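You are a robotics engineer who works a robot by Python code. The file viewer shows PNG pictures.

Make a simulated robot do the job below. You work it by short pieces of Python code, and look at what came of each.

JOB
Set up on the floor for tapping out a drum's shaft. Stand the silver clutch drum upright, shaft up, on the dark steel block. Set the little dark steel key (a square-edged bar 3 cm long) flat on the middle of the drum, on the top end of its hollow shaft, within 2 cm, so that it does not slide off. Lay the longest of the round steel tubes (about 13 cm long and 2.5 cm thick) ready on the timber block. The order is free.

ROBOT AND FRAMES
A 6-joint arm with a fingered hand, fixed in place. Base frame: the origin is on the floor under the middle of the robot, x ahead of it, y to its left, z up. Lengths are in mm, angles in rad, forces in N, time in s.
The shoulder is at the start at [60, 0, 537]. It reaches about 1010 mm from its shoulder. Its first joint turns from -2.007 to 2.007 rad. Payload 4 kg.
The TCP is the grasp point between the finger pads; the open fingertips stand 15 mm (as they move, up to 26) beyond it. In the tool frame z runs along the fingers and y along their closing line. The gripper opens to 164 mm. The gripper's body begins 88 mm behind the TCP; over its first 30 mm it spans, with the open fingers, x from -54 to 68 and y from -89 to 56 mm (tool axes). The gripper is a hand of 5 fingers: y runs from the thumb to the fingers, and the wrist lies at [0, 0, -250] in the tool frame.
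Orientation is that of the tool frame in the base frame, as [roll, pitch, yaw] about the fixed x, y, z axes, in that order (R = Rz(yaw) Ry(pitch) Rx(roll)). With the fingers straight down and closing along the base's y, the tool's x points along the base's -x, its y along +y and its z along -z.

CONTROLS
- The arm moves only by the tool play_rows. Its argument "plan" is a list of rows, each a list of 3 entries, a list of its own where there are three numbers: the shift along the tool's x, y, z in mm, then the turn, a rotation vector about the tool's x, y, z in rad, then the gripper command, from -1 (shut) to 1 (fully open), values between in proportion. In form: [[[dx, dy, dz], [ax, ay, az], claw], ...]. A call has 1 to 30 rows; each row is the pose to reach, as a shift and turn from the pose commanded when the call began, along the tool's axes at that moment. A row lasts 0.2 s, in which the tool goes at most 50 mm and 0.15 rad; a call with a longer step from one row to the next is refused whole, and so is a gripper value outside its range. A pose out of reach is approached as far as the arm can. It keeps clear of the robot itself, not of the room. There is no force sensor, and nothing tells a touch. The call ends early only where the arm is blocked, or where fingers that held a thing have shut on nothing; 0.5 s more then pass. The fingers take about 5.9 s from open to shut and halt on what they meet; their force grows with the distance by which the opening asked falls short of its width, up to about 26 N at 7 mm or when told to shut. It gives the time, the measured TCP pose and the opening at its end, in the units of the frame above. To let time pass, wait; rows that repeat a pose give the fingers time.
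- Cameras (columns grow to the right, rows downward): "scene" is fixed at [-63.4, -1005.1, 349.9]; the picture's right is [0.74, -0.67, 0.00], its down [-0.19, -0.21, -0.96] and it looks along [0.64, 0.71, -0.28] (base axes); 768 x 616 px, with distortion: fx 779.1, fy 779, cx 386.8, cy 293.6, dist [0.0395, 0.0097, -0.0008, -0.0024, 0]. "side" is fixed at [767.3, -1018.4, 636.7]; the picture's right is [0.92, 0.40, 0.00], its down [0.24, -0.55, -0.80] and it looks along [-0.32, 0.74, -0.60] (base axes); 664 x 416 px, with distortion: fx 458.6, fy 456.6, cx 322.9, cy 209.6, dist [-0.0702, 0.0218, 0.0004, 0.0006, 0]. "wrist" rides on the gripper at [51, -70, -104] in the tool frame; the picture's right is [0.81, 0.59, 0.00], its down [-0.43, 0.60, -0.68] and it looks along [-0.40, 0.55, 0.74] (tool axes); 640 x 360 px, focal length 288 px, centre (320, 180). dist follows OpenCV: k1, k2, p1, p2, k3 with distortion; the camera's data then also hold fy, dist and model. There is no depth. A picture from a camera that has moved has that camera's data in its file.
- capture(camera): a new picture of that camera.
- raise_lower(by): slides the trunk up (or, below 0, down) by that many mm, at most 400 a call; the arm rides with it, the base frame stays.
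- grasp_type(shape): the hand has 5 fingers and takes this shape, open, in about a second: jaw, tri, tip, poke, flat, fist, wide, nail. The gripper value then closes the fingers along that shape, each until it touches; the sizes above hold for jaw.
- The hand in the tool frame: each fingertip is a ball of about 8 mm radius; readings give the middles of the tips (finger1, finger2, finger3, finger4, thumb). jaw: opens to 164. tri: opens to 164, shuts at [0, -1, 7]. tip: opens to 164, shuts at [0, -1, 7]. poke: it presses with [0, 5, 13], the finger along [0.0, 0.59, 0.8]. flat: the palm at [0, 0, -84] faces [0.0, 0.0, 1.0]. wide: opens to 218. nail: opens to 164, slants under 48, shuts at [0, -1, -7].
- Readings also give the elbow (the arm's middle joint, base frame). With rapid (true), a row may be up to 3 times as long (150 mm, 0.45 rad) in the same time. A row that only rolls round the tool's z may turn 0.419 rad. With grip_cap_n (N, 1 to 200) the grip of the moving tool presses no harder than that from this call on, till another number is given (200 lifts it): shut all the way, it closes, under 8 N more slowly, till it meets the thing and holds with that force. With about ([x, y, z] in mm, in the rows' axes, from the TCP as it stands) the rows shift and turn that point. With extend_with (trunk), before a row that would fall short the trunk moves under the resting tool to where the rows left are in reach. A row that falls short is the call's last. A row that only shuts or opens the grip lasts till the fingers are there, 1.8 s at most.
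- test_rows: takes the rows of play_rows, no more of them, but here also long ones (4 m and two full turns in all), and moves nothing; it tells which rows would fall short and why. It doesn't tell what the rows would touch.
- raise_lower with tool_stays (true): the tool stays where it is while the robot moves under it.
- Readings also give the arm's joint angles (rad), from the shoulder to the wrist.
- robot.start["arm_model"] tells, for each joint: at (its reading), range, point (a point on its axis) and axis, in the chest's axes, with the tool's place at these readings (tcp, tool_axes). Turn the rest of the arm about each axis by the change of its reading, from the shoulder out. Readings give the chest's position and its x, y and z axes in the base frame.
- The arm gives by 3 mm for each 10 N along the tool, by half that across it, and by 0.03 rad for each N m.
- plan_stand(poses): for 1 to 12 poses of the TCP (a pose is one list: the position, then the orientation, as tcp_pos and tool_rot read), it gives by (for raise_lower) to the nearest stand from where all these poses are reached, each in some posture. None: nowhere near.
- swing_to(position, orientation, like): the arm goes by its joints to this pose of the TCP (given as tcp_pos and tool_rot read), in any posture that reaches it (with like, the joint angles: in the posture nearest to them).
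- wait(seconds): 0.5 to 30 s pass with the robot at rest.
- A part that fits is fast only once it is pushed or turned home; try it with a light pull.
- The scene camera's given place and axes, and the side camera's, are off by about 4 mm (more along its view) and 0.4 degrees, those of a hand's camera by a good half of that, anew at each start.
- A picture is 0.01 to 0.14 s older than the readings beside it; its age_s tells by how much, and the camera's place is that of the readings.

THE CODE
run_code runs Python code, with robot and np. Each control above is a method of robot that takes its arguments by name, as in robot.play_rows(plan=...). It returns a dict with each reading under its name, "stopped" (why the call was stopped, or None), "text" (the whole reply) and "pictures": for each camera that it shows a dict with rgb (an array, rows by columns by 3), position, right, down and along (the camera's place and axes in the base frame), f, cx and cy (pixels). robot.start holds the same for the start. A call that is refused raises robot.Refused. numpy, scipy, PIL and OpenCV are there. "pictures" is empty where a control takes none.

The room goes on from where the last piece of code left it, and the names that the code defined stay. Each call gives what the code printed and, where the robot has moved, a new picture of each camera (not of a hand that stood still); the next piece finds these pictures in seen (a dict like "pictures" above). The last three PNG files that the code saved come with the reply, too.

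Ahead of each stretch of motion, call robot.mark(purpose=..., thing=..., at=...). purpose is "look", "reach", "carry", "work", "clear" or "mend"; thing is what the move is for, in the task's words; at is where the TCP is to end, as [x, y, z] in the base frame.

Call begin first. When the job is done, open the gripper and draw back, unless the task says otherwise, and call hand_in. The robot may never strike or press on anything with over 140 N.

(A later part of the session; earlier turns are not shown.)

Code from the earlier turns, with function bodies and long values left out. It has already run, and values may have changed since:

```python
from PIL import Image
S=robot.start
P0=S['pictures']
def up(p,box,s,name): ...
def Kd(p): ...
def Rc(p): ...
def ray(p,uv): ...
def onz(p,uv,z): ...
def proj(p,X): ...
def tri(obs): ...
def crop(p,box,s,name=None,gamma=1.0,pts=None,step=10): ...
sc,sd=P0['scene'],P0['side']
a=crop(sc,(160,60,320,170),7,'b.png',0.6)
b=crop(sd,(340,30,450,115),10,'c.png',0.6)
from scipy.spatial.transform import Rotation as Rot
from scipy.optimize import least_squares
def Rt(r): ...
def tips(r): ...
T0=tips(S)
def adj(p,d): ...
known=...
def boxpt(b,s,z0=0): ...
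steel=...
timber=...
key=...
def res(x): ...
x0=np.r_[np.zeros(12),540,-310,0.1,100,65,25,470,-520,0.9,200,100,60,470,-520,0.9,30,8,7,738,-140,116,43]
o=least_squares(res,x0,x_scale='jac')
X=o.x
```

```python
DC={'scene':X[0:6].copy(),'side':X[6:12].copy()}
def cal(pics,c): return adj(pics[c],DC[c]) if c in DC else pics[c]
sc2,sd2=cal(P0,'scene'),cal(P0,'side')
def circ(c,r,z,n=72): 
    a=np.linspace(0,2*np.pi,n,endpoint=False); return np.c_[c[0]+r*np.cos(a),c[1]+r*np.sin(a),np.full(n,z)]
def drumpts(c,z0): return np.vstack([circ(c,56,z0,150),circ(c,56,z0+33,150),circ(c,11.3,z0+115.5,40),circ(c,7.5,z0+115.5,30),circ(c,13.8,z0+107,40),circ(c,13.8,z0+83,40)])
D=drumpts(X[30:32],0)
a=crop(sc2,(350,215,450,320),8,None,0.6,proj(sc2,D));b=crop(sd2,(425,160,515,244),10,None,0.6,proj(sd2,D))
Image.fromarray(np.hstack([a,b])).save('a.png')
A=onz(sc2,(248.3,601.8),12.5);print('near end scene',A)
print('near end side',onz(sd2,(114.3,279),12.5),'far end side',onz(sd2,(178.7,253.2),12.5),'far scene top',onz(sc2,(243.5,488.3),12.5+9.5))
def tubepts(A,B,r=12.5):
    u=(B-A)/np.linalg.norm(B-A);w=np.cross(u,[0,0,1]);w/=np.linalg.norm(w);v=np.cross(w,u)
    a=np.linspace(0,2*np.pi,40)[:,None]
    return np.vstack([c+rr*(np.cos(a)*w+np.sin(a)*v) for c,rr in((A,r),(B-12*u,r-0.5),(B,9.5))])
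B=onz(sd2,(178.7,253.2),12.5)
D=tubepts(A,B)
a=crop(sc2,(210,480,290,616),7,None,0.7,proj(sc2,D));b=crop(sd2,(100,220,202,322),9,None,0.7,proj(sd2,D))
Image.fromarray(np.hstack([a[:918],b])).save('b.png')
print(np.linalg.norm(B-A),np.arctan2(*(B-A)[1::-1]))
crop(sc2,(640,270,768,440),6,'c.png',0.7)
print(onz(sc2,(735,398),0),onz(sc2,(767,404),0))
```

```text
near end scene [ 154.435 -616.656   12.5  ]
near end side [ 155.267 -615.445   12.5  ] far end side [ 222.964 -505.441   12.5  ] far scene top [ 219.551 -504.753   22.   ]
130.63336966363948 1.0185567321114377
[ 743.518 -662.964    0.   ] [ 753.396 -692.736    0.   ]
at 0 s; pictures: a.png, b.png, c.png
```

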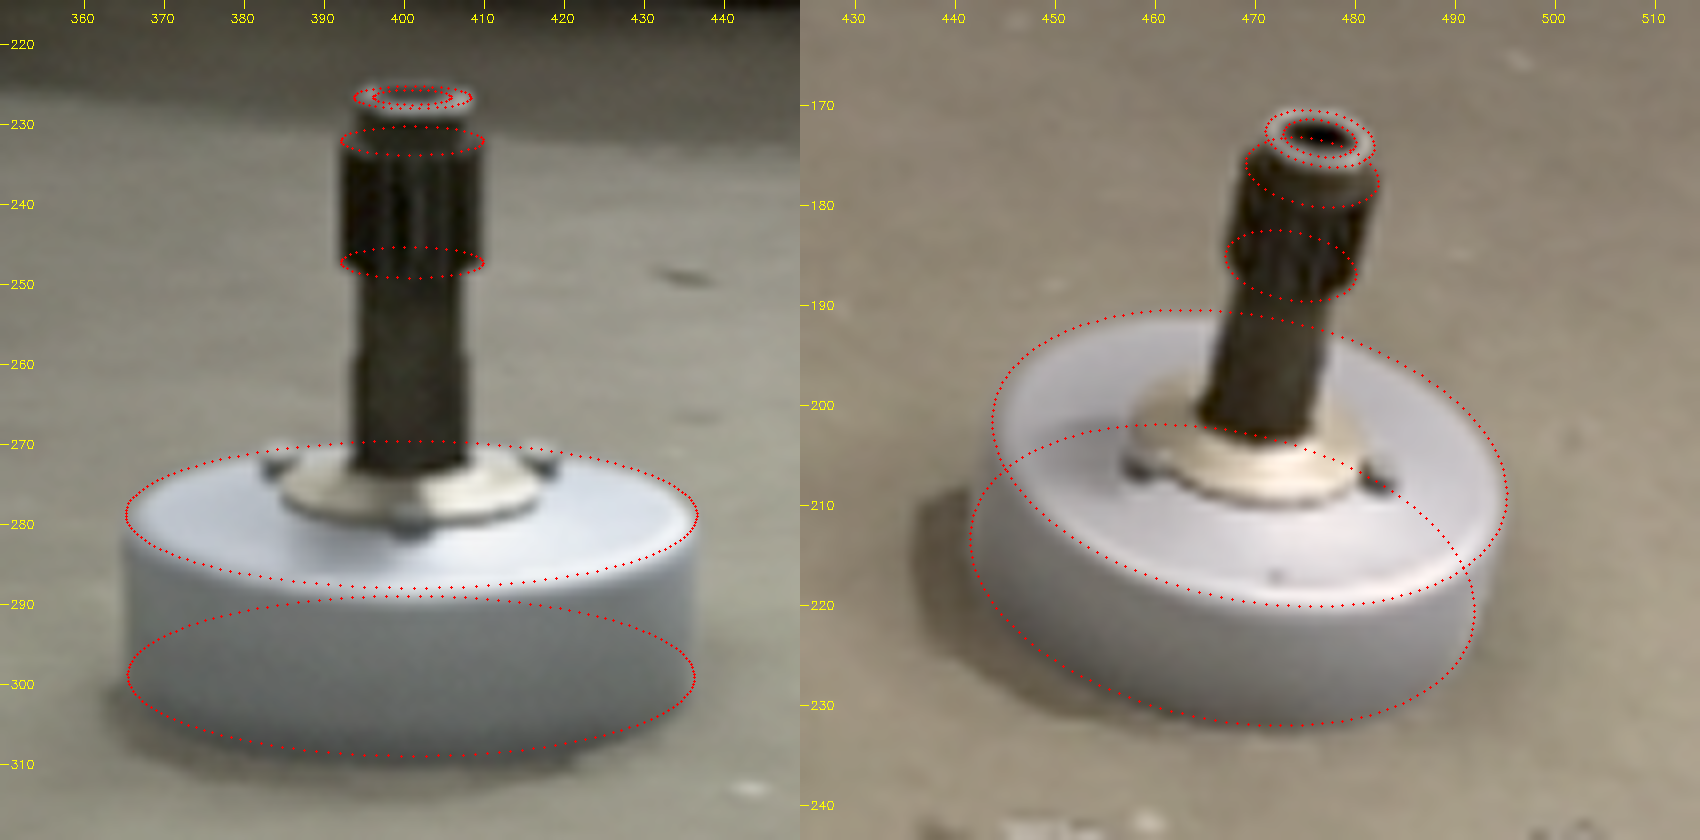

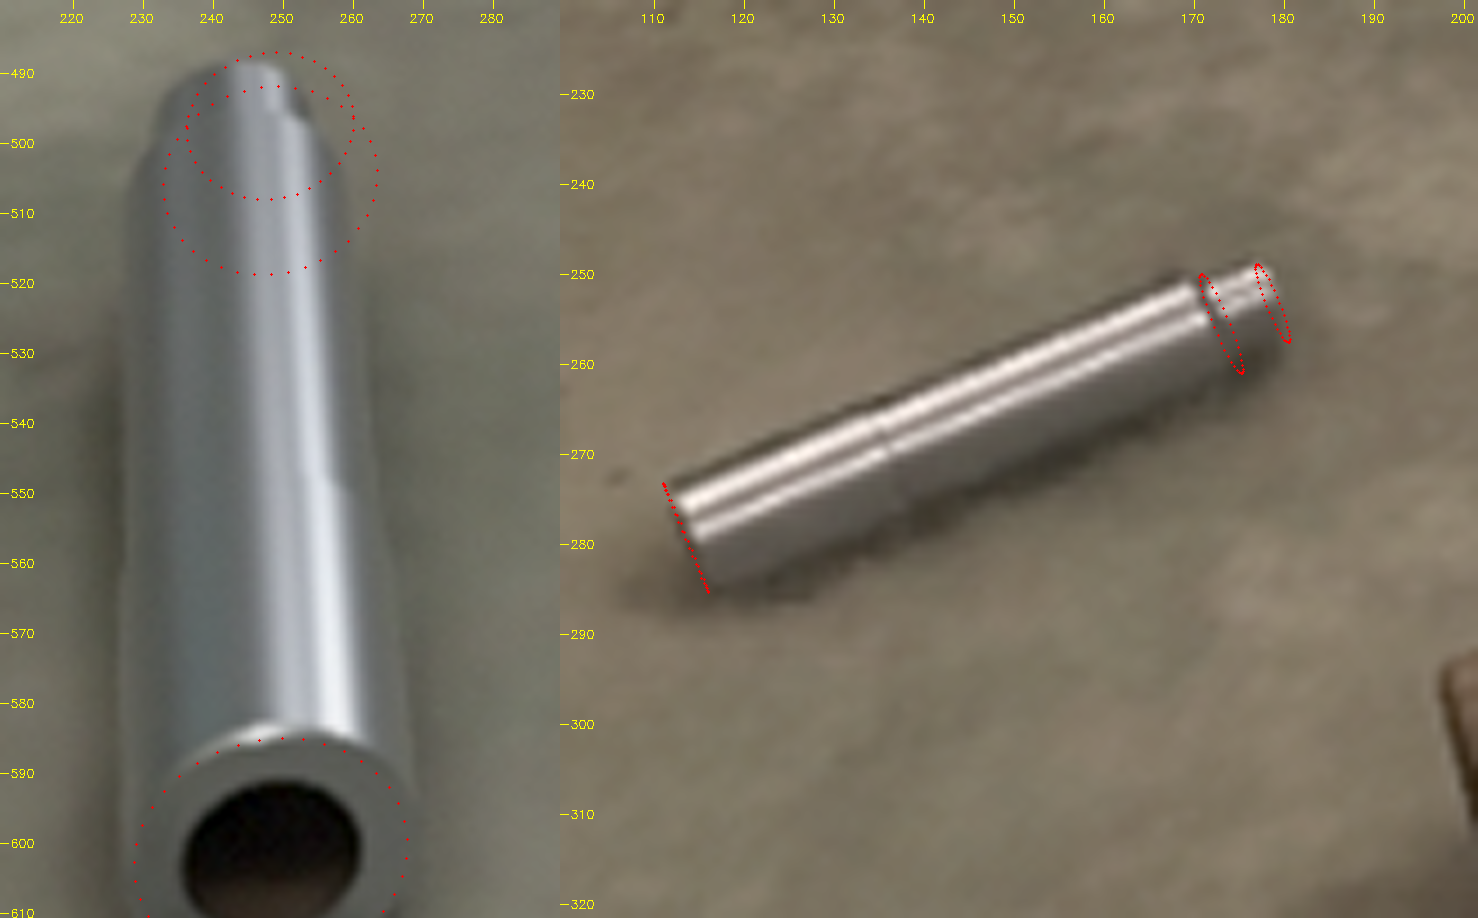

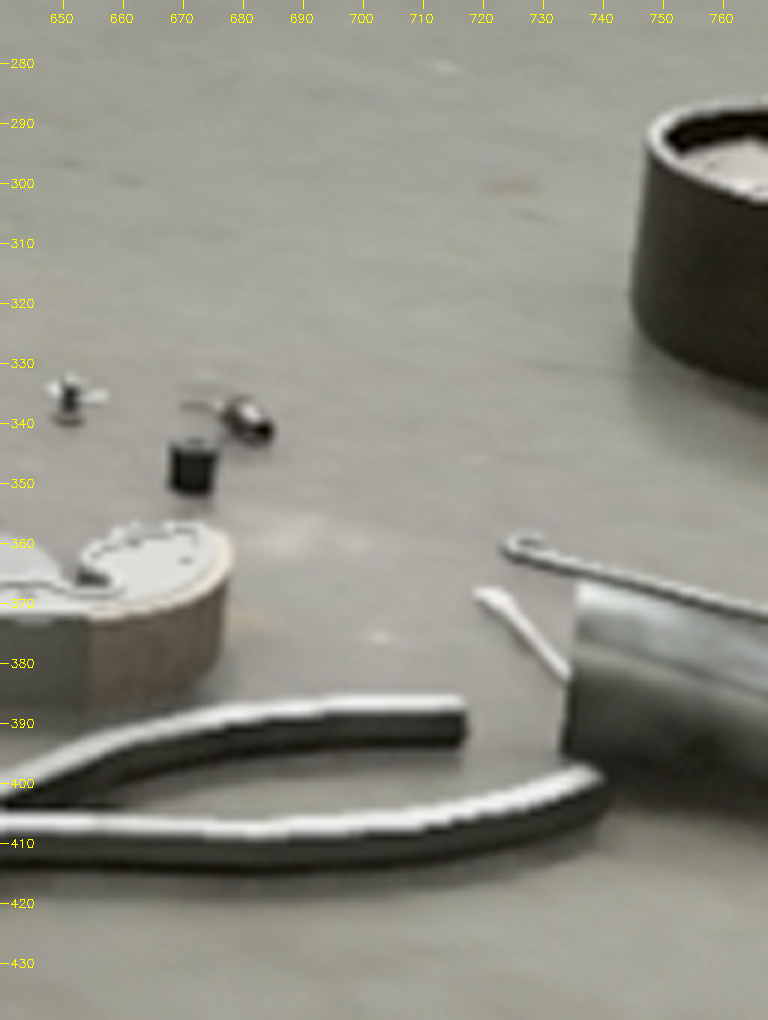

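```python
STEEL=X[12:18].copy();TIMB=X[18:24].copy();KEY=X[24:30].copy();DRUM=X[30:34].copy()
def Rdown(yaw): return Rot.from_euler('xyz',[np.pi,0,yaw]).as_matrix()
CMD={'p':np.array(S['tcp_pos'],float),'R':Rt(S),'g':1.0}
LOG=[]
def gv(w): return float(np.clip(w/82-1,-1,1))
def bez(P,n=400):
    from scipy.special import comb
    P=np.array(P,float);k=len(P)-1;t=np.linspace(0,1,n)[:,None]
    return sum(comb(k,i)*t**i*(1-t)**(k-i)*P[i] for i in range(k+1))
def path(ctrl,R1,n,g,rs=(0,1),p0=None,R0=None):
    p0=CMD['p'] if p0 is None else p0; R0=CMD['R'] if R0 is None else R0
    C=bez([p0]+list(ctrl)); s=np.r_[0,np.cumsum(np.linalg.norm(np.diff(C,axis=0),axis=1))]
    rv=Rot.from_matrix(R0.T@R1).as_rotvec(); out=[]
    sm=lambda t:3*t*t-2*t**3
    for i in range(1,n+1):
        t=i/n;u=sm(t)
        p=np.array([np.interp(u*s[-1],s,C[:,k]) for k in range(3)]) if s[-1]>1e-6 else C[-1]
        w=sm(np.clip((t-rs[0])/(rs[1]-rs[0]),0,1))
        out.append((p,R0@Rot.from_rotvec(rv*w).as_matrix(),g(t) if callable(g) else g))
    return out
def rows(poses):
    return [[(CMD['R'].T@(p-CMD['p'])).tolist(),Rot.from_matrix(CMD['R'].T@R).as_rotvec().tolist(),float(g)] for p,R,g in poses]
def steps(poses):
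    ps=[(CMD['p'],CMD['R'],0)]+poses
    return max(np.linalg.norm(b[0]-a[0]) for a,b in zip(ps,ps[1:])),max(Rot.from_matrix(a[1].T@b[1]).magnitude() for a,b in zip(ps,ps[1:]))
def play(poses,**kw):
    global last
    r=robot.play_rows(plan=rows(poses),**kw)
    if r['stopped'] is None: CMD.update(p=np.array(poses[-1][0]),R=poses[-1][1],g=poses[-1][2])
    else: print('STOPPED',r['stopped']); CMD.update(p=np.array(r['tcp_pos'],float),R=Rt(r))
    last=r; LOG.append(r); print(r['text']); print('cmd',CMD['p'])
    return r
tgt=np.array([DRUM[0],DRUM[1],152.])
ps=path([[660,-105,250],[DRUM[0],DRUM[1],215],tgt],Rdown(1.65),17,gv(66))
print(steps(ps)); t=robot.test_rows(plan=rows(ps+[(tgt-[0,0,55],Rdown(1.65),0)])); print(t['text'])
print(robot.plan_stand(poses=[[732,-133,100,np.pi,0,1.65],[502,-351,128,np.pi,0,1.17],[456,-567,58,np.pi,0,0.88],[187,-560,17,np.pi,0,1.04],[732,-133,170,np.pi,0,1.65]])['text'])
```

```text
(np.float64(24.808739558019), 0.13140737961318674)
every row is in reach
fingertips at the last pose, as now bent (base frame): [[697.0, -50.0, 92.0], [800.0, -74.0, 92.0], [809.0, -180.0, 92.0], [711.0, -220.0, 91.0], [642.0, -140.0, 91.0]]
by: None
at 0 s; pictures: scene, wrist, side
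```

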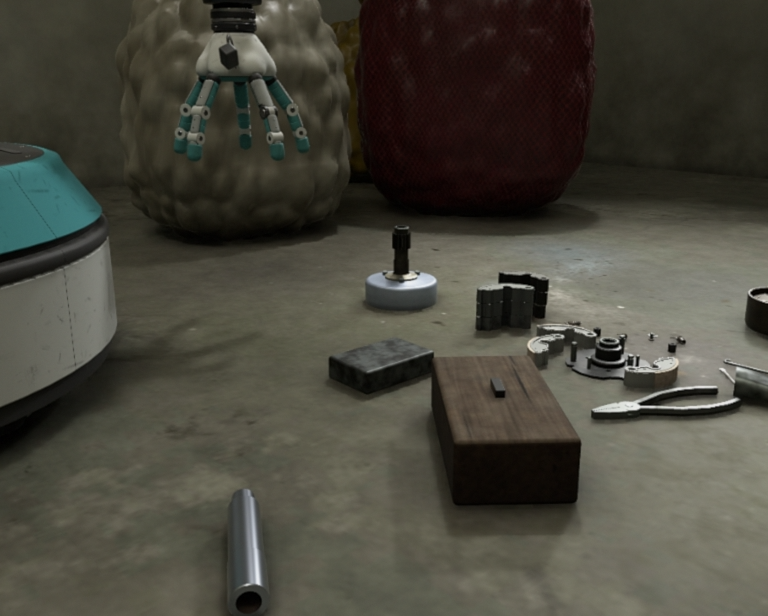

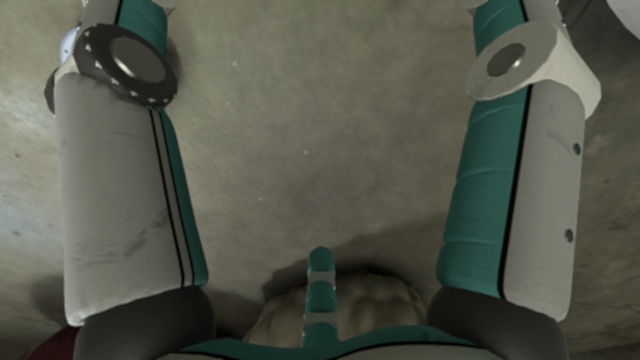

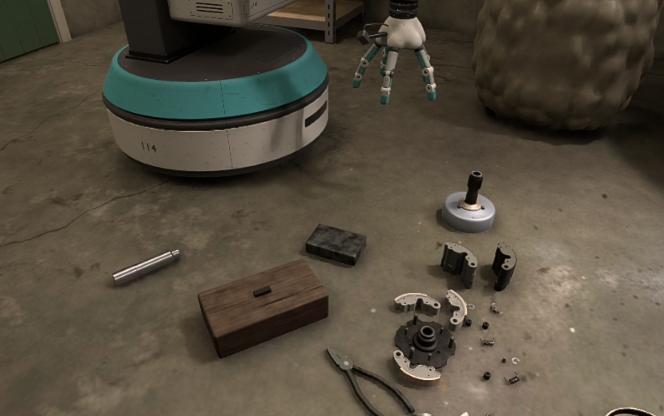

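```python
for P in [[732,-133,100,np.pi,0,1.65],[502,-351,128,np.pi,0,1.17],[456,-567,58,np.pi,0,0.88],[187,-560,17,np.pi,0,1.04],[732,-133,170,np.pi,0,1.65]]:
    print(P,robot.plan_stand(poses=[P])['text'])
    print(robot.test_rows(plan=rows([(np.array([520,-300,200.]),Rdown(2.0),1),(np.array(P[:3],float),Rdown(P[5]),1)]))['text'])
```

```text
[732, -133, 100, 3.141592653589793, 0, 1.65] by: 0.0
every row is in reach
fingertips at the last pose, as now bent (base frame): [[697.0, -50.0, 95.0], [800.0, -74.0, 95.0], [808.0, -179.0, 95.0], [710.0, -219.0, 94.0], [642.0, -140.0, 94.0]]
[502, -351, 128, 3.141592653589793, 0, 1.17] by: 0.0
every row is in reach
fingertips at the last pose, as now bent (base frame): [[509.0, -261.0, 122.0], [589.0, -330.0, 122.0], [548.0, -428.0, 122.0], [443.0, -418.0, 122.0], [419.0, -316.0, 122.0]]
[456, -567, 58, 3.141592653589793, 0, 0.88] by: None
every row is in reach
fingertips at the last pose, as now bent (base frame): [[488.0, -483.0, 51.0], [546.0, -572.0, 51.0], [478.0, -654.0, 51.0], [380.0, -614.0, 51.0], [386.0, -509.0, 51.0]]
[187, -560, 17, 3.141592653589793, 0, 1.04] by: 0.0
every row is in reach
fingertips at the last pose, as now bent (base frame): [[206.0, -472.0, 10.0], [277.0, -551.0, 10.0], [223.0, -642.0, 10.0], [120.0, -619.0, 10.0], [109.0, -514.0, 10.0]]
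[732, -133, 170, 3.141592653589793, 0, 1.65] by: 0.0
every row is in reach
fingertips at the last pose, as now bent (base frame): [[697.0, -50.0, 165.0], [800.0, -74.0, 165.0], [808.0, -180.0, 165.0], [710.0, -220.0, 164.0], [642.0, -140.0, 164.0]]
at 0 s; pictures: scene, wrist, side
```

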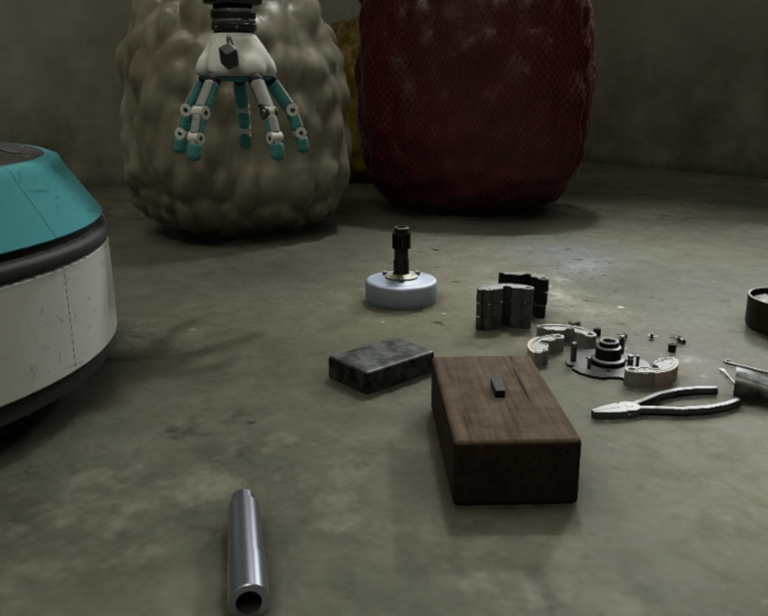

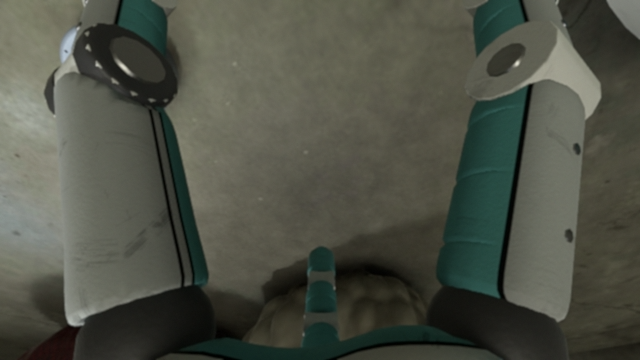

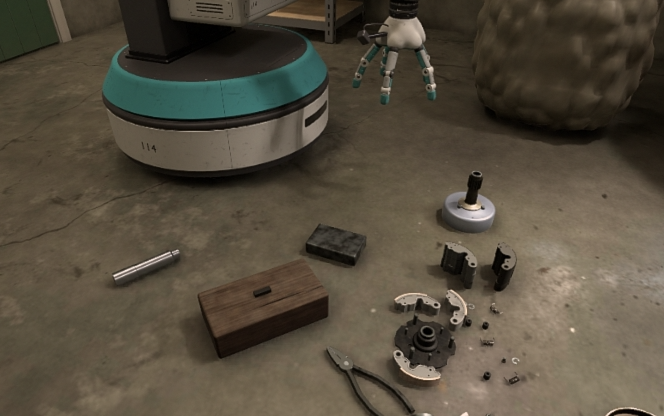

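```python
robot.mark(purpose='reach',thing='silver clutch drum',at=[float(DRUM[0]),float(DRUM[1]),98.])
r=play(ps)
print(r['pictures'].keys())
```

```text
t: 4.5
tcp_pos: [732.0, -132.4, 153.1]
tool_rot: [-3.138, 0.0, 1.655]
grip_width: 66.4
shape: jaw
fingertips: [[39.5, -13.4, 6.9], [24.7, 33.0, 6.2], [-23.1, 32.7, 5.7], [-39.1, -12.2, 6.5], [0.3, -41.5, 6.7]]
joint angles: [0.195, 1.208, 0.0, 1.031, 0.0, 0.904, -0.281]
elbow: [396.9, -68.1, 624.4]
joints allow a turn about the tool's z of: [3.142, -2.618]
trunk travel left (down, up): [-65.0, 925.0]
chest position: [0.7, -0.4, 537.3]
chest axes: [[1.0, 0.0, -0.0023], [0.0, 1.0, -0.0003], [0.0023, 0.0003, 1.0]]
cmd [ 732.425 -133.472  152.   ]
dict_keys([])
at 4 s; pictures: scene, wrist, side
```

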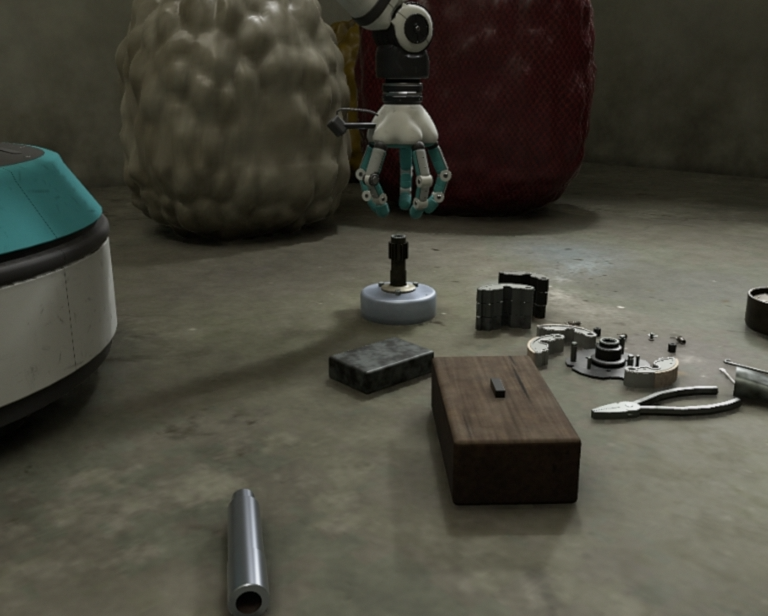

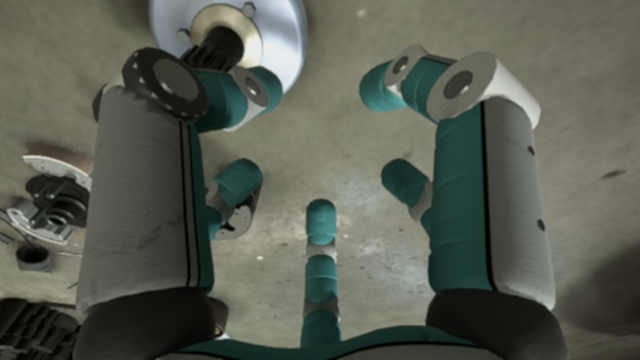

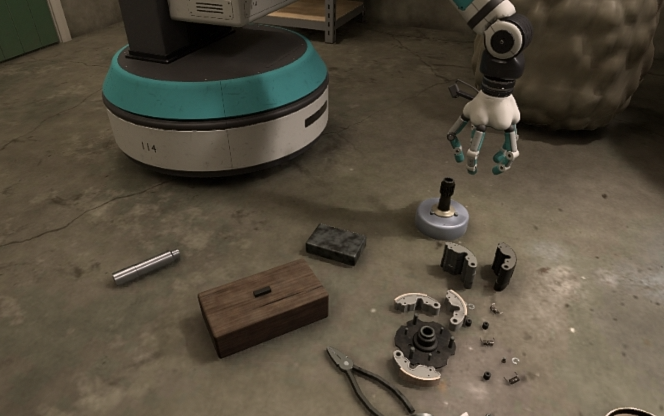

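```python
P1=dict(seen); R1=last
c=robot.capture(camera='side'); print(c['t'])
d=np.abs(c['pictures']['side']['rgb'].astype(int)-P1['side']['rgb']).max(2); print('diff max',d.max(),(d>30).sum())
d0=np.abs(P0['side']['rgb'].astype(int)-P1['side']['rgb']).max(2);d1=np.abs(P0['scene']['rgb'].astype(int)-P1['scene']['rgb']).max(2)
im=np.zeros((616,768+664),np.uint8);im[:,:768]=np.clip(d1*5,0,255);im[:416,768:]=np.clip(d0*5,0,255);Image.fromarray(im).save('c.png')
crop(P1['scene'],(340,160,465,330),7,'a.png',0.6)
crop(P1['side'],(405,120,530,245),9,'b.png',0.6)
```

```text
Traceback (most recent call last):
  File "code11", line 3, in <module>
    c=robot.capture(camera='side'); print(c['t'])
                                          ~^^^^^
KeyError: 't'
at 4 s; pictures: none, as the robot has not moved
```

```python
import time
time.sleep(1.0)
c=robot.capture(camera='side'); print(c['text'])
d=np.abs(c['pictures']['side']['rgb'].astype(int)-P1['side']['rgb']).max(2); print('diff max',d.max(),(d>30).sum())
d0=np.abs(P0['side']['rgb'].astype(int)-P1['side']['rgb']).max(2);d1=np.abs(P0['scene']['rgb'].astype(int)-P1['scene']['rgb']).max(2)
im=np.zeros((616,768+664),np.uint8);im[:,:768]=np.clip(d1*5,0,255);im[:416,768:]=np.clip(d0*5,0,255);Image.fromarray(im).save('c.png')
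T1=tips(R1)
crop(P1['scene'],(340,160,465,330),7,'a.png',0.6,proj(cal(P1,'scene'),T1))
crop(P1['side'],(405,120,530,245),9,'b.png',0.6,proj(cal(P1,'side'),T1))
print(proj(cal(P1,'scene'),T1),proj(cal(P1,'side'),T1),proj(P1['wrist'],T1))
```

```text
taken
diff max 110 2
[[375.868 204.957]
 [403.108 202.108]
 [425.867 205.254]
 [414.203 210.603]
 [381.441 210.034]] [[473.934 150.695]
 [495.961 157.331]
 [495.11  168.352]
 [471.892 168.741]
 [459.022 157.09 ]] [[382.16   88.12 ]
 [398.978 174.721]
 [322.691 211.448]
 [246.627 175.59 ]
 [263.093  88.951]]
at 4 s; pictures: c.png, a.png, b.png
```

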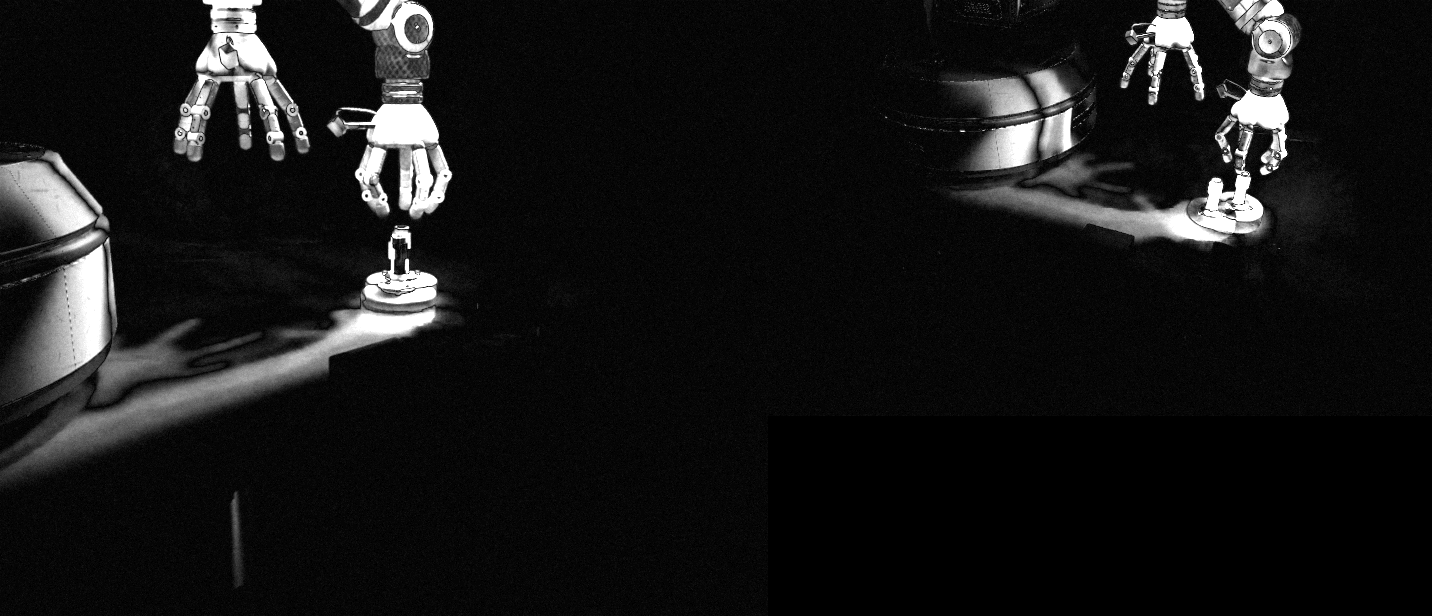

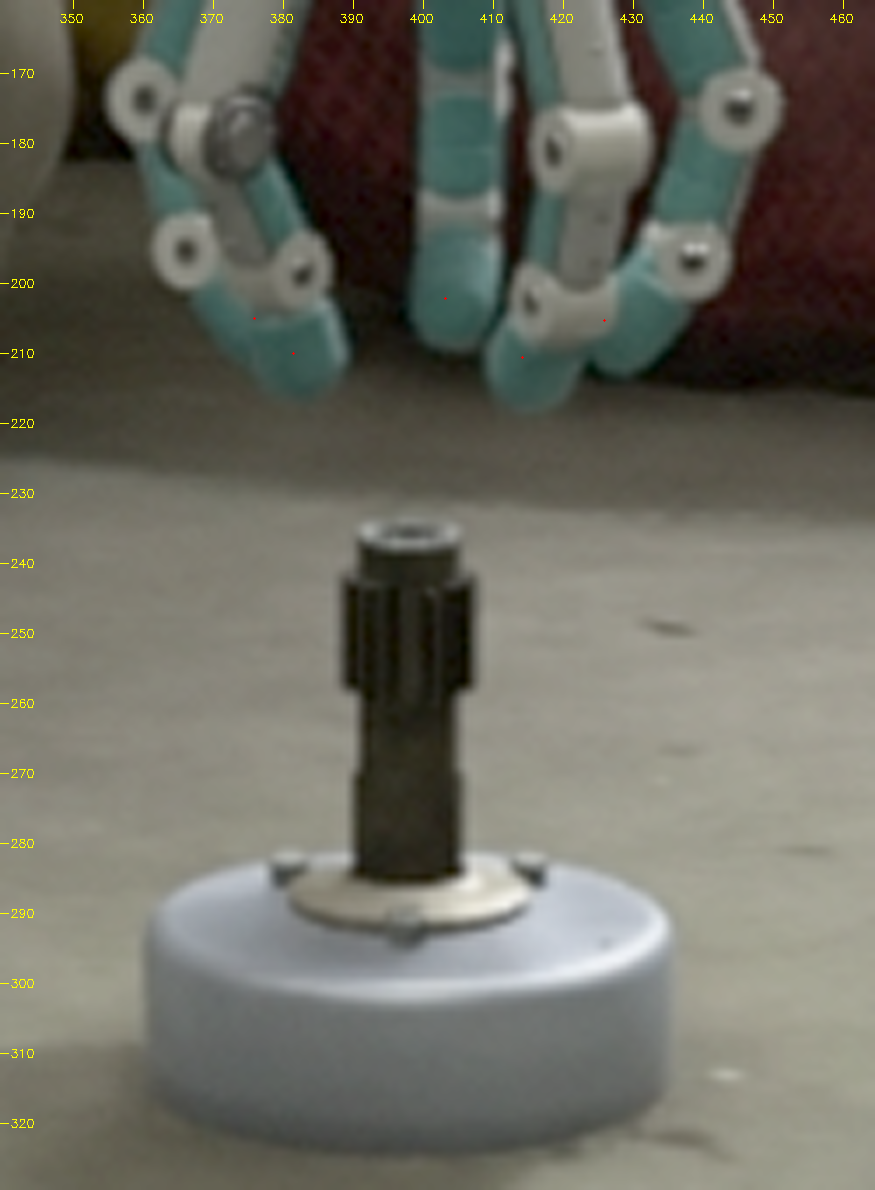

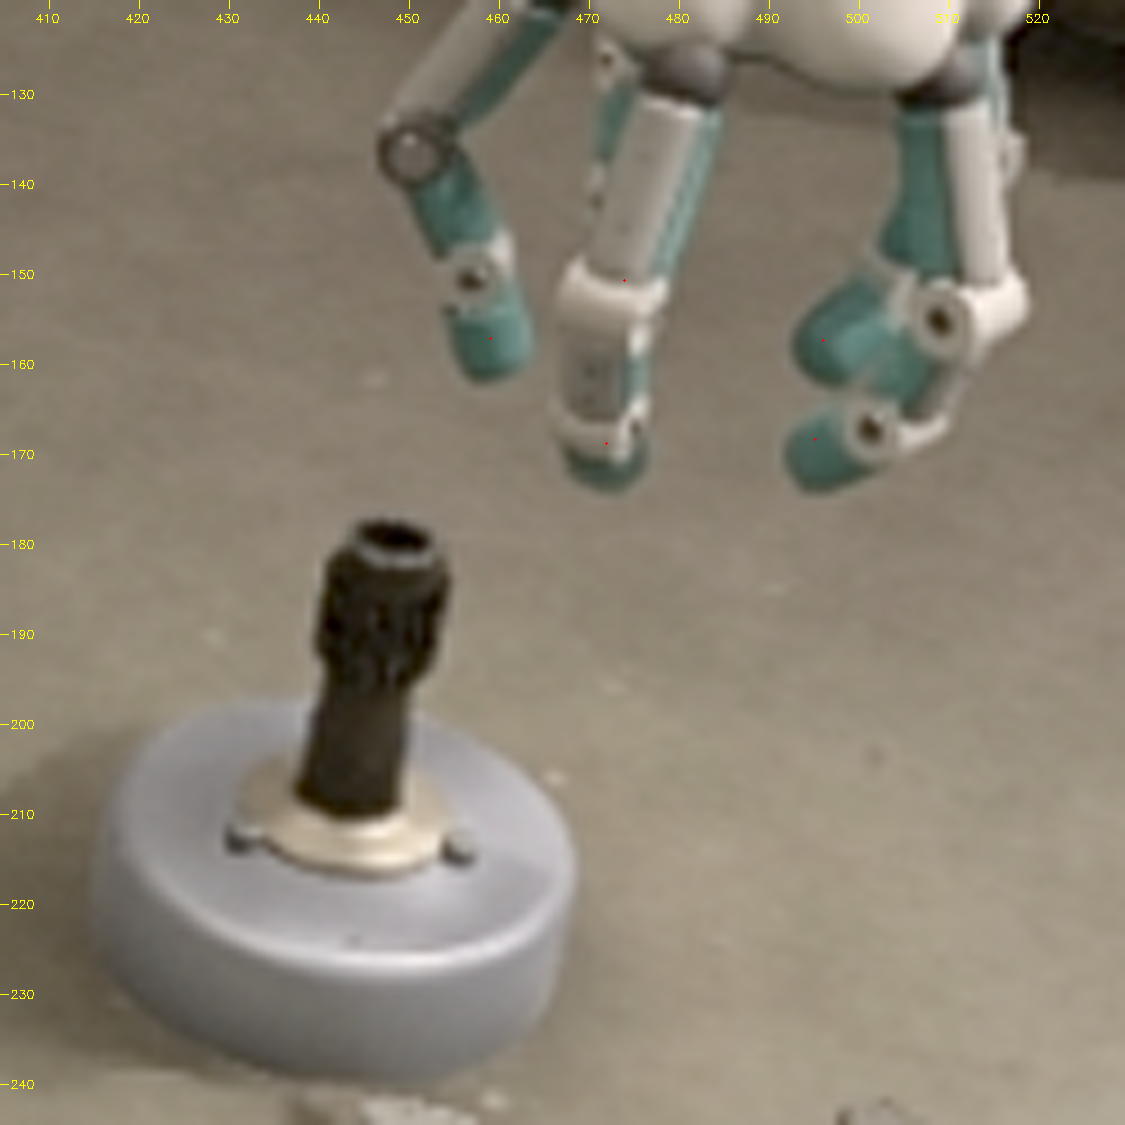

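```python
known+=[('scene',T1[1],(404.7,203.5),1.2),('scene',T1[3],(415.5,212),1.2),('scene',T1[4],(382.8,210.3),1.2),('scene',T1[2],(428.5,207),1.5),
('side',T1[4],(458.8,157.7),1),('side',T1[1],(496.8,158.2),1),('side',T1[2],(495.7,170),1),('side',T1[3],(472,170),1)]
def res2(x):
    C={'scene':adj(sc,x[0:6]),'side':adj(sd,x[6:12])}
    r=list(res(x[:34]))
    for c,uv,z in(('scene',(398.2,235.8),x[32]),('side',(448.3,179.5),x[32]),('scene',(398,283.8),x[33]),('side',(443.3,207.2),x[33])):
        r+=list((proj(C[c],[x[34],x[35],z])[0]-uv)/0.5)
    return np.array(r)
o=least_squares(res2,np.r_[X[:34],680,-180],x_scale='jac');X=o.x
print(X[:6],X[6:12],'\nsteel',X[12:18],'\ntimber',X[18:24],'\nkey',X[24:30],'\ndrum',X[30:]);print(np.round(o.fun[-16:],1),np.abs(o.fun).max())
DC={'scene':X[0:6].copy(),'side':X[6:12].copy()}
STEEL=X[12:18].copy();TIMB=X[18:24].copy();KEY=X[24:30].copy();D2=X[34:36].copy()
crop(P1['wrist'],(120,0,440,240),4,'a.png',0.7,np.vstack([proj(P1['wrist'],np.vstack([drumpts(D2,0),circ(D2,11.3,X[33]),circ(D2,26,37)])),proj(P1['wrist'],T1)]),step=20)
```

```text
[-1.707  2.995 -4.499  0.009 -0.005  0.01 ] [-3.     9.947 -6.778 -0.003 -0.     0.002] 
steel [ 502.355 -349.174    0.007  105.562   68.034   25.876] 
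timber [ 456.721 -564.575    0.887  196.306  103.065   57.604] 
key [ 457.287 -564.523    0.881   28.228    8.652    8.403] 
drum [ 731.843 -131.794  116.111   43.899  682.037 -179.743]
[-0.4  0.   0.2  0.2  0.4 -0.5 -0.3  0.1 -0.2  0.   0.5 -0.1  0.   0.
 -0.3  0.5] 2.0536723785107776
at 4 s; pictures: a.png
```

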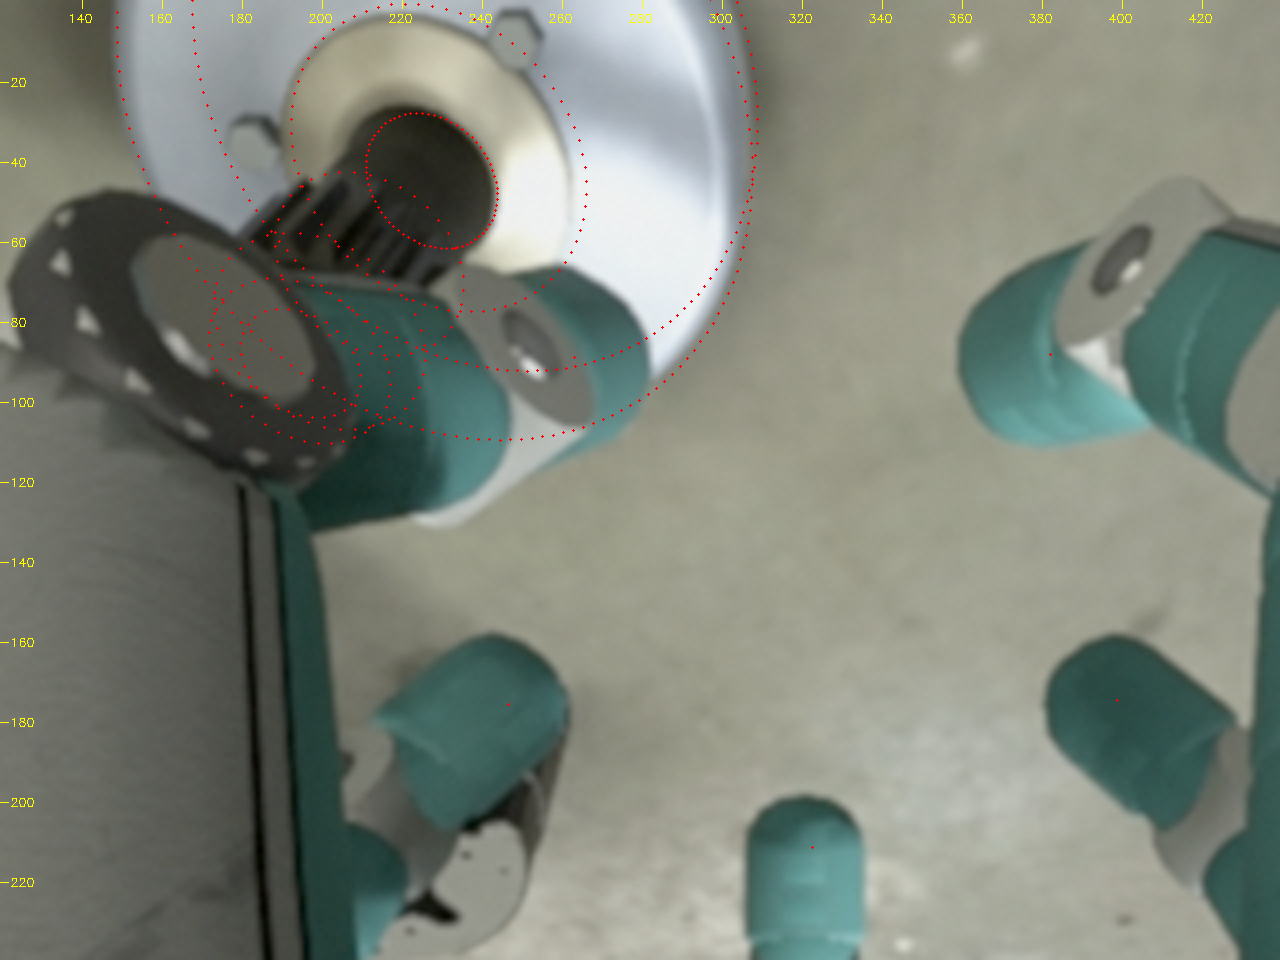

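```python
g=np.array([D2[0],D2[1]-0.7,79.5])
ps=path([[g[0],g[1],160],[g[0],g[1],156],[g[0],g[1],150],g],Rdown(1.56),11,lambda t:gv(66-20*max(0,(t-0.4)/0.6)))
print(steps(ps));print(np.array([np.r_[p-g] for p,_,_ in ps]))
robot.mark(purpose='reach',thing='silver clutch drum',at=g.tolist())
r=play(ps)
```

```text
(np.float64(18.119666912183334), 0.012238918106686677)
[[48.055 44.796 72.867]
 [41.654 38.829 73.835]
 [32.079 29.904 75.135]
 [20.214 18.843 76.246]
 [ 7.069  6.59  74.77 ]
 [ 0.635  0.592 59.533]
 [ 0.067  0.063 41.43 ]
 [ 0.006  0.005 25.169]
 [ 0.     0.    12.015]
 [ 0.     0.     3.211]
 [ 0.     0.     0.   ]]
t: 7.2
tcp_pos: [682.4, -180.6, 79.9]
tool_rot: [-3.137, 0.0, 1.559]
grip_width: 42.9
shape: jaw
fingertips: [[23.8, -7.6, 4.7], [15.0, 21.5, 4.9], [-14.8, 20.9, 4.9], [-24.5, -8.4, 4.9], [0.9, -27.4, 5.6]]
joint angles: [0.283, 1.267, 0.0, 1.138, 0.0, 0.738, -0.271]
elbow: [394.4, -100.9, 605.6]
joints allow a turn about the tool's z of: [3.142, -2.618]
trunk travel left (down, up): [-65.0, 925.0]
chest position: [0.6, -0.6, 537.3]
chest axes: [[1.0, 0.0, -0.0022], [0.0, 1.0, -0.0001], [0.0022, 0.0001, 1.0]]
cmd [ 682.037 -180.443   79.5  ]
at 7 s; pictures: scene, wrist, side
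```

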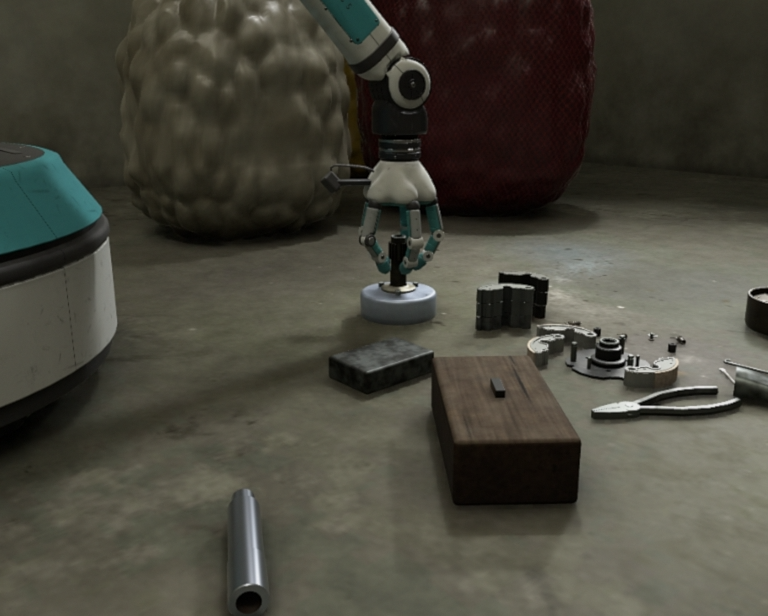

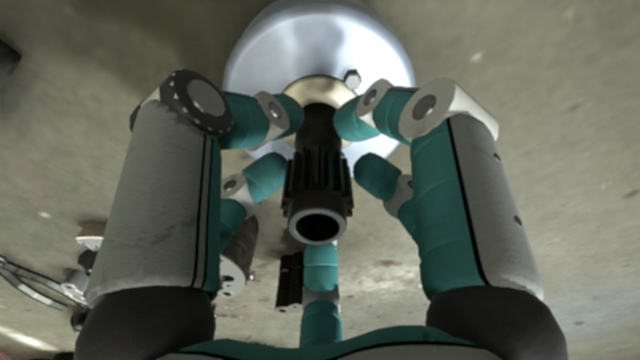

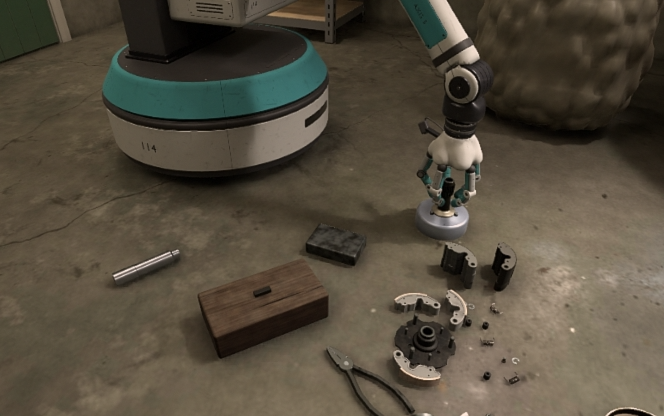

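```python
P2=dict(seen);R2=last
r=play([(CMD['p'],CMD['R'],-1.0)])
```

```text
t: 9.2
tcp_pos: [682.6, -179.9, 79.1]
tool_rot: [-3.139, -0.002, 1.562]
grip_width: 19.6
shape: jaw
fingertips: [[15.6, -5.3, 5.5], [9.1, 12.9, 6.1], [-9.1, 14.5, 6.4], [-17.3, -5.2, 6.8], [-0.4, -17.9, 4.9]]
joint angles: [0.283, 1.267, 0.0, 1.141, 0.0, 0.735, -0.271]
elbow: [393.1, -95.6, 604.5]
joints allow a turn about the tool's z of: [3.142, -2.618]
trunk travel left (down, up): [-65.0, 925.0]
chest position: [2.2, 0.9, 536.7]
chest axes: [[1.0, 0.0, -0.0026], [0.0, 1.0, 0.0], [0.0026, 0.0, 1.0]]
cmd [ 682.037 -180.443   79.5  ]
at 9 s; pictures: scene, wrist, side
```

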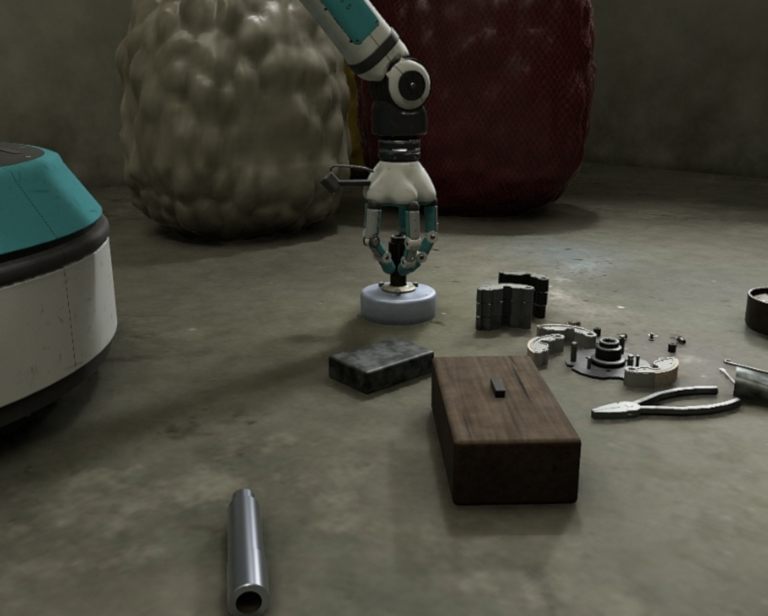

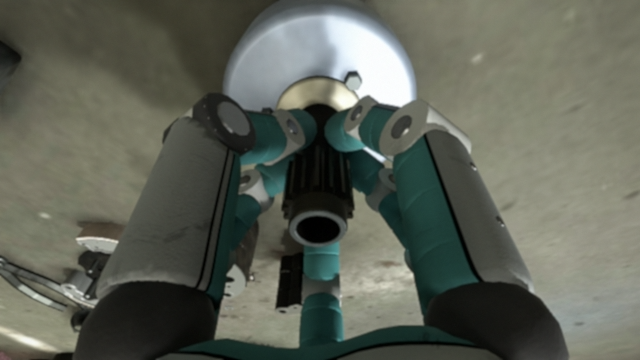

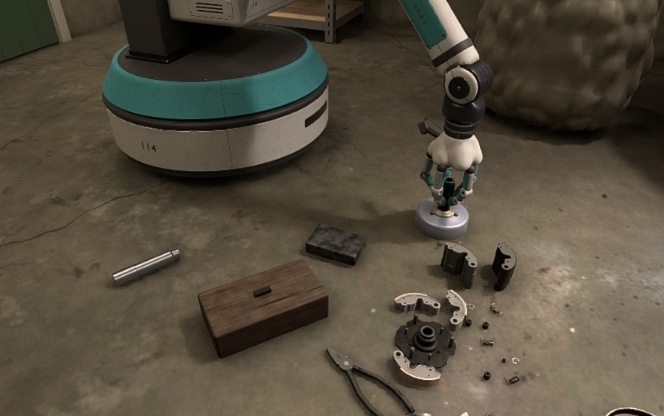

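```python
P3=dict(seen);R3=last
print('shoe stack',onz(cal(P3,'side'),(441,264),0),onz(cal(P3,'scene'),(476,329),0))
p0=CMD['p'].copy(); h=np.array([STEEL[0],STEEL[1]-0.5,79.5+26+16])
ps=path([p0+[0,0,70],p0+[-20,-15,100],h+[10,10,50],h+[0,0,35],h],Rdown(1.17),18,-1.0,rs=(0.15,0.9))
print(steps(ps))
robot.mark(purpose='carry',thing='silver clutch drum',at=[float(h[0]),float(h[1]),105.])
r=play(ps)
```

```text
shoe stack [ 711.932 -309.072    0.   ] [ 710.117 -310.701    0.   ]
(np.float64(26.033505538758252), 0.043251699436061615)
t: 13.3
tcp_pos: [503.4, -349.2, 122.0]
tool_rot: [-3.139, -0.004, 1.174]
grip_width: 19.5
shape: jaw
fingertips: [[15.6, -5.3, 5.5], [8.2, 12.2, 6.3], [-10.7, 13.4, 5.8], [-17.0, -5.5, 6.8], [-0.4, -17.9, 4.9]]
joint angles: [0.668, 0.997, 0.0, 1.588, 0.005, 0.559, -0.276]
elbow: [308.4, -196.9, 695.9]
joints allow a turn about the tool's z of: [3.142, -2.618]
trunk travel left (down, up): [-65.0, 925.0]
chest position: [1.9, 0.4, 536.7]
chest axes: [[1.0, 0.0, -0.002], [0.0, 1.0, 0.001], [0.002, -0.001, 1.0]]
cmd [ 502.355 -349.674  121.5  ]
at 13 s; pictures: scene, wrist, side
```

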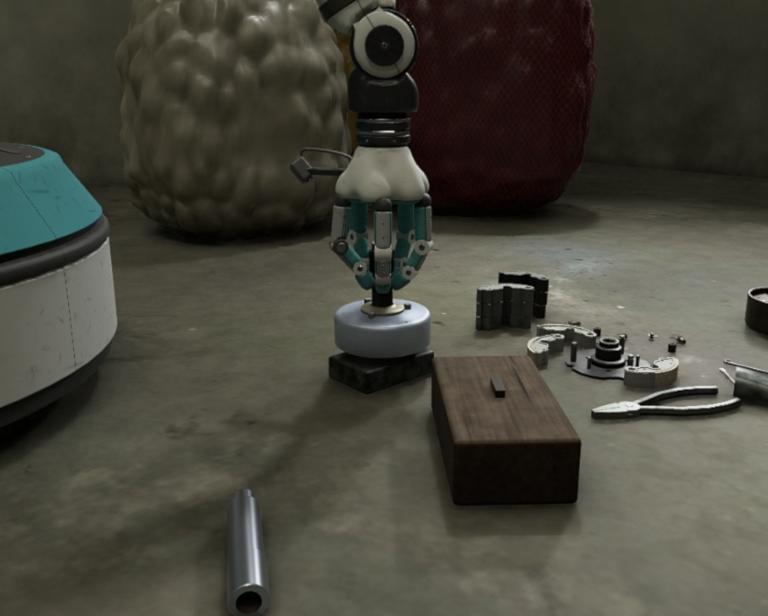

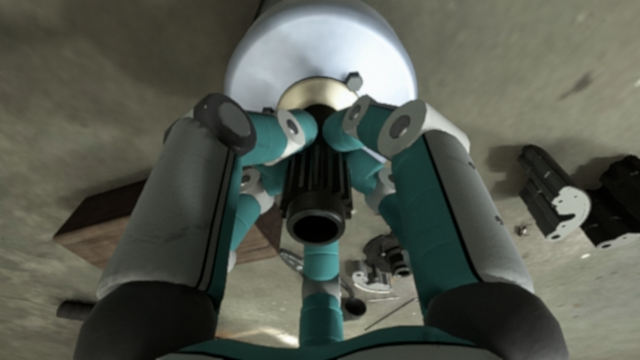

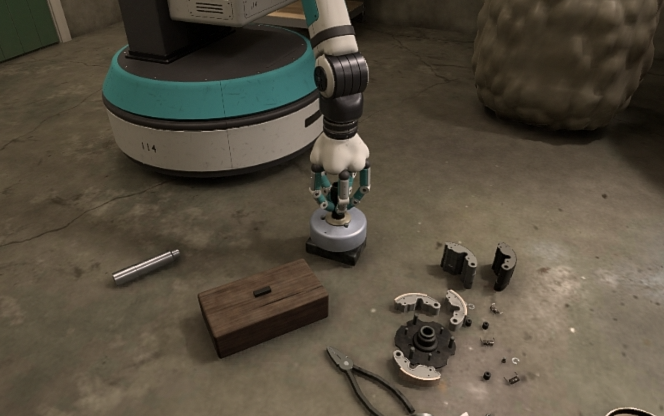

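```python
P4=dict(seen);R4=last
def boxedges(b,z0=0,n=25):
    c=[(-1,-1),(1,-1),(1,1),(-1,1)];E=[]
    for i in range(4):
        a,bb=c[i],c[(i+1)%4]
        for z in(0,1): E.append(np.linspace(boxpt(b,(*a,z),z0),boxpt(b,(*bb,z),z0),n))
        E.append(np.linspace(boxpt(b,(*a,0),z0),boxpt(b,(*a,1),z0),n//3))
    return np.vstack(E)
D=np.vstack([drumpts(STEEL[:2],42),circ(STEEL[:2],11.3,42+44),boxedges(STEEL)])
a=crop(P4['scene'],(320,270,445,400),7,None,0.6,proj(cal(P4,'scene'),D));b=crop(P4['side'],(295,180,380,271),10,None,0.6,proj(cal(P4,'side'),D))
Image.fromarray(np.hstack([a,b])).save('a.png')
```

```text
at 13 s; pictures: a.png
```

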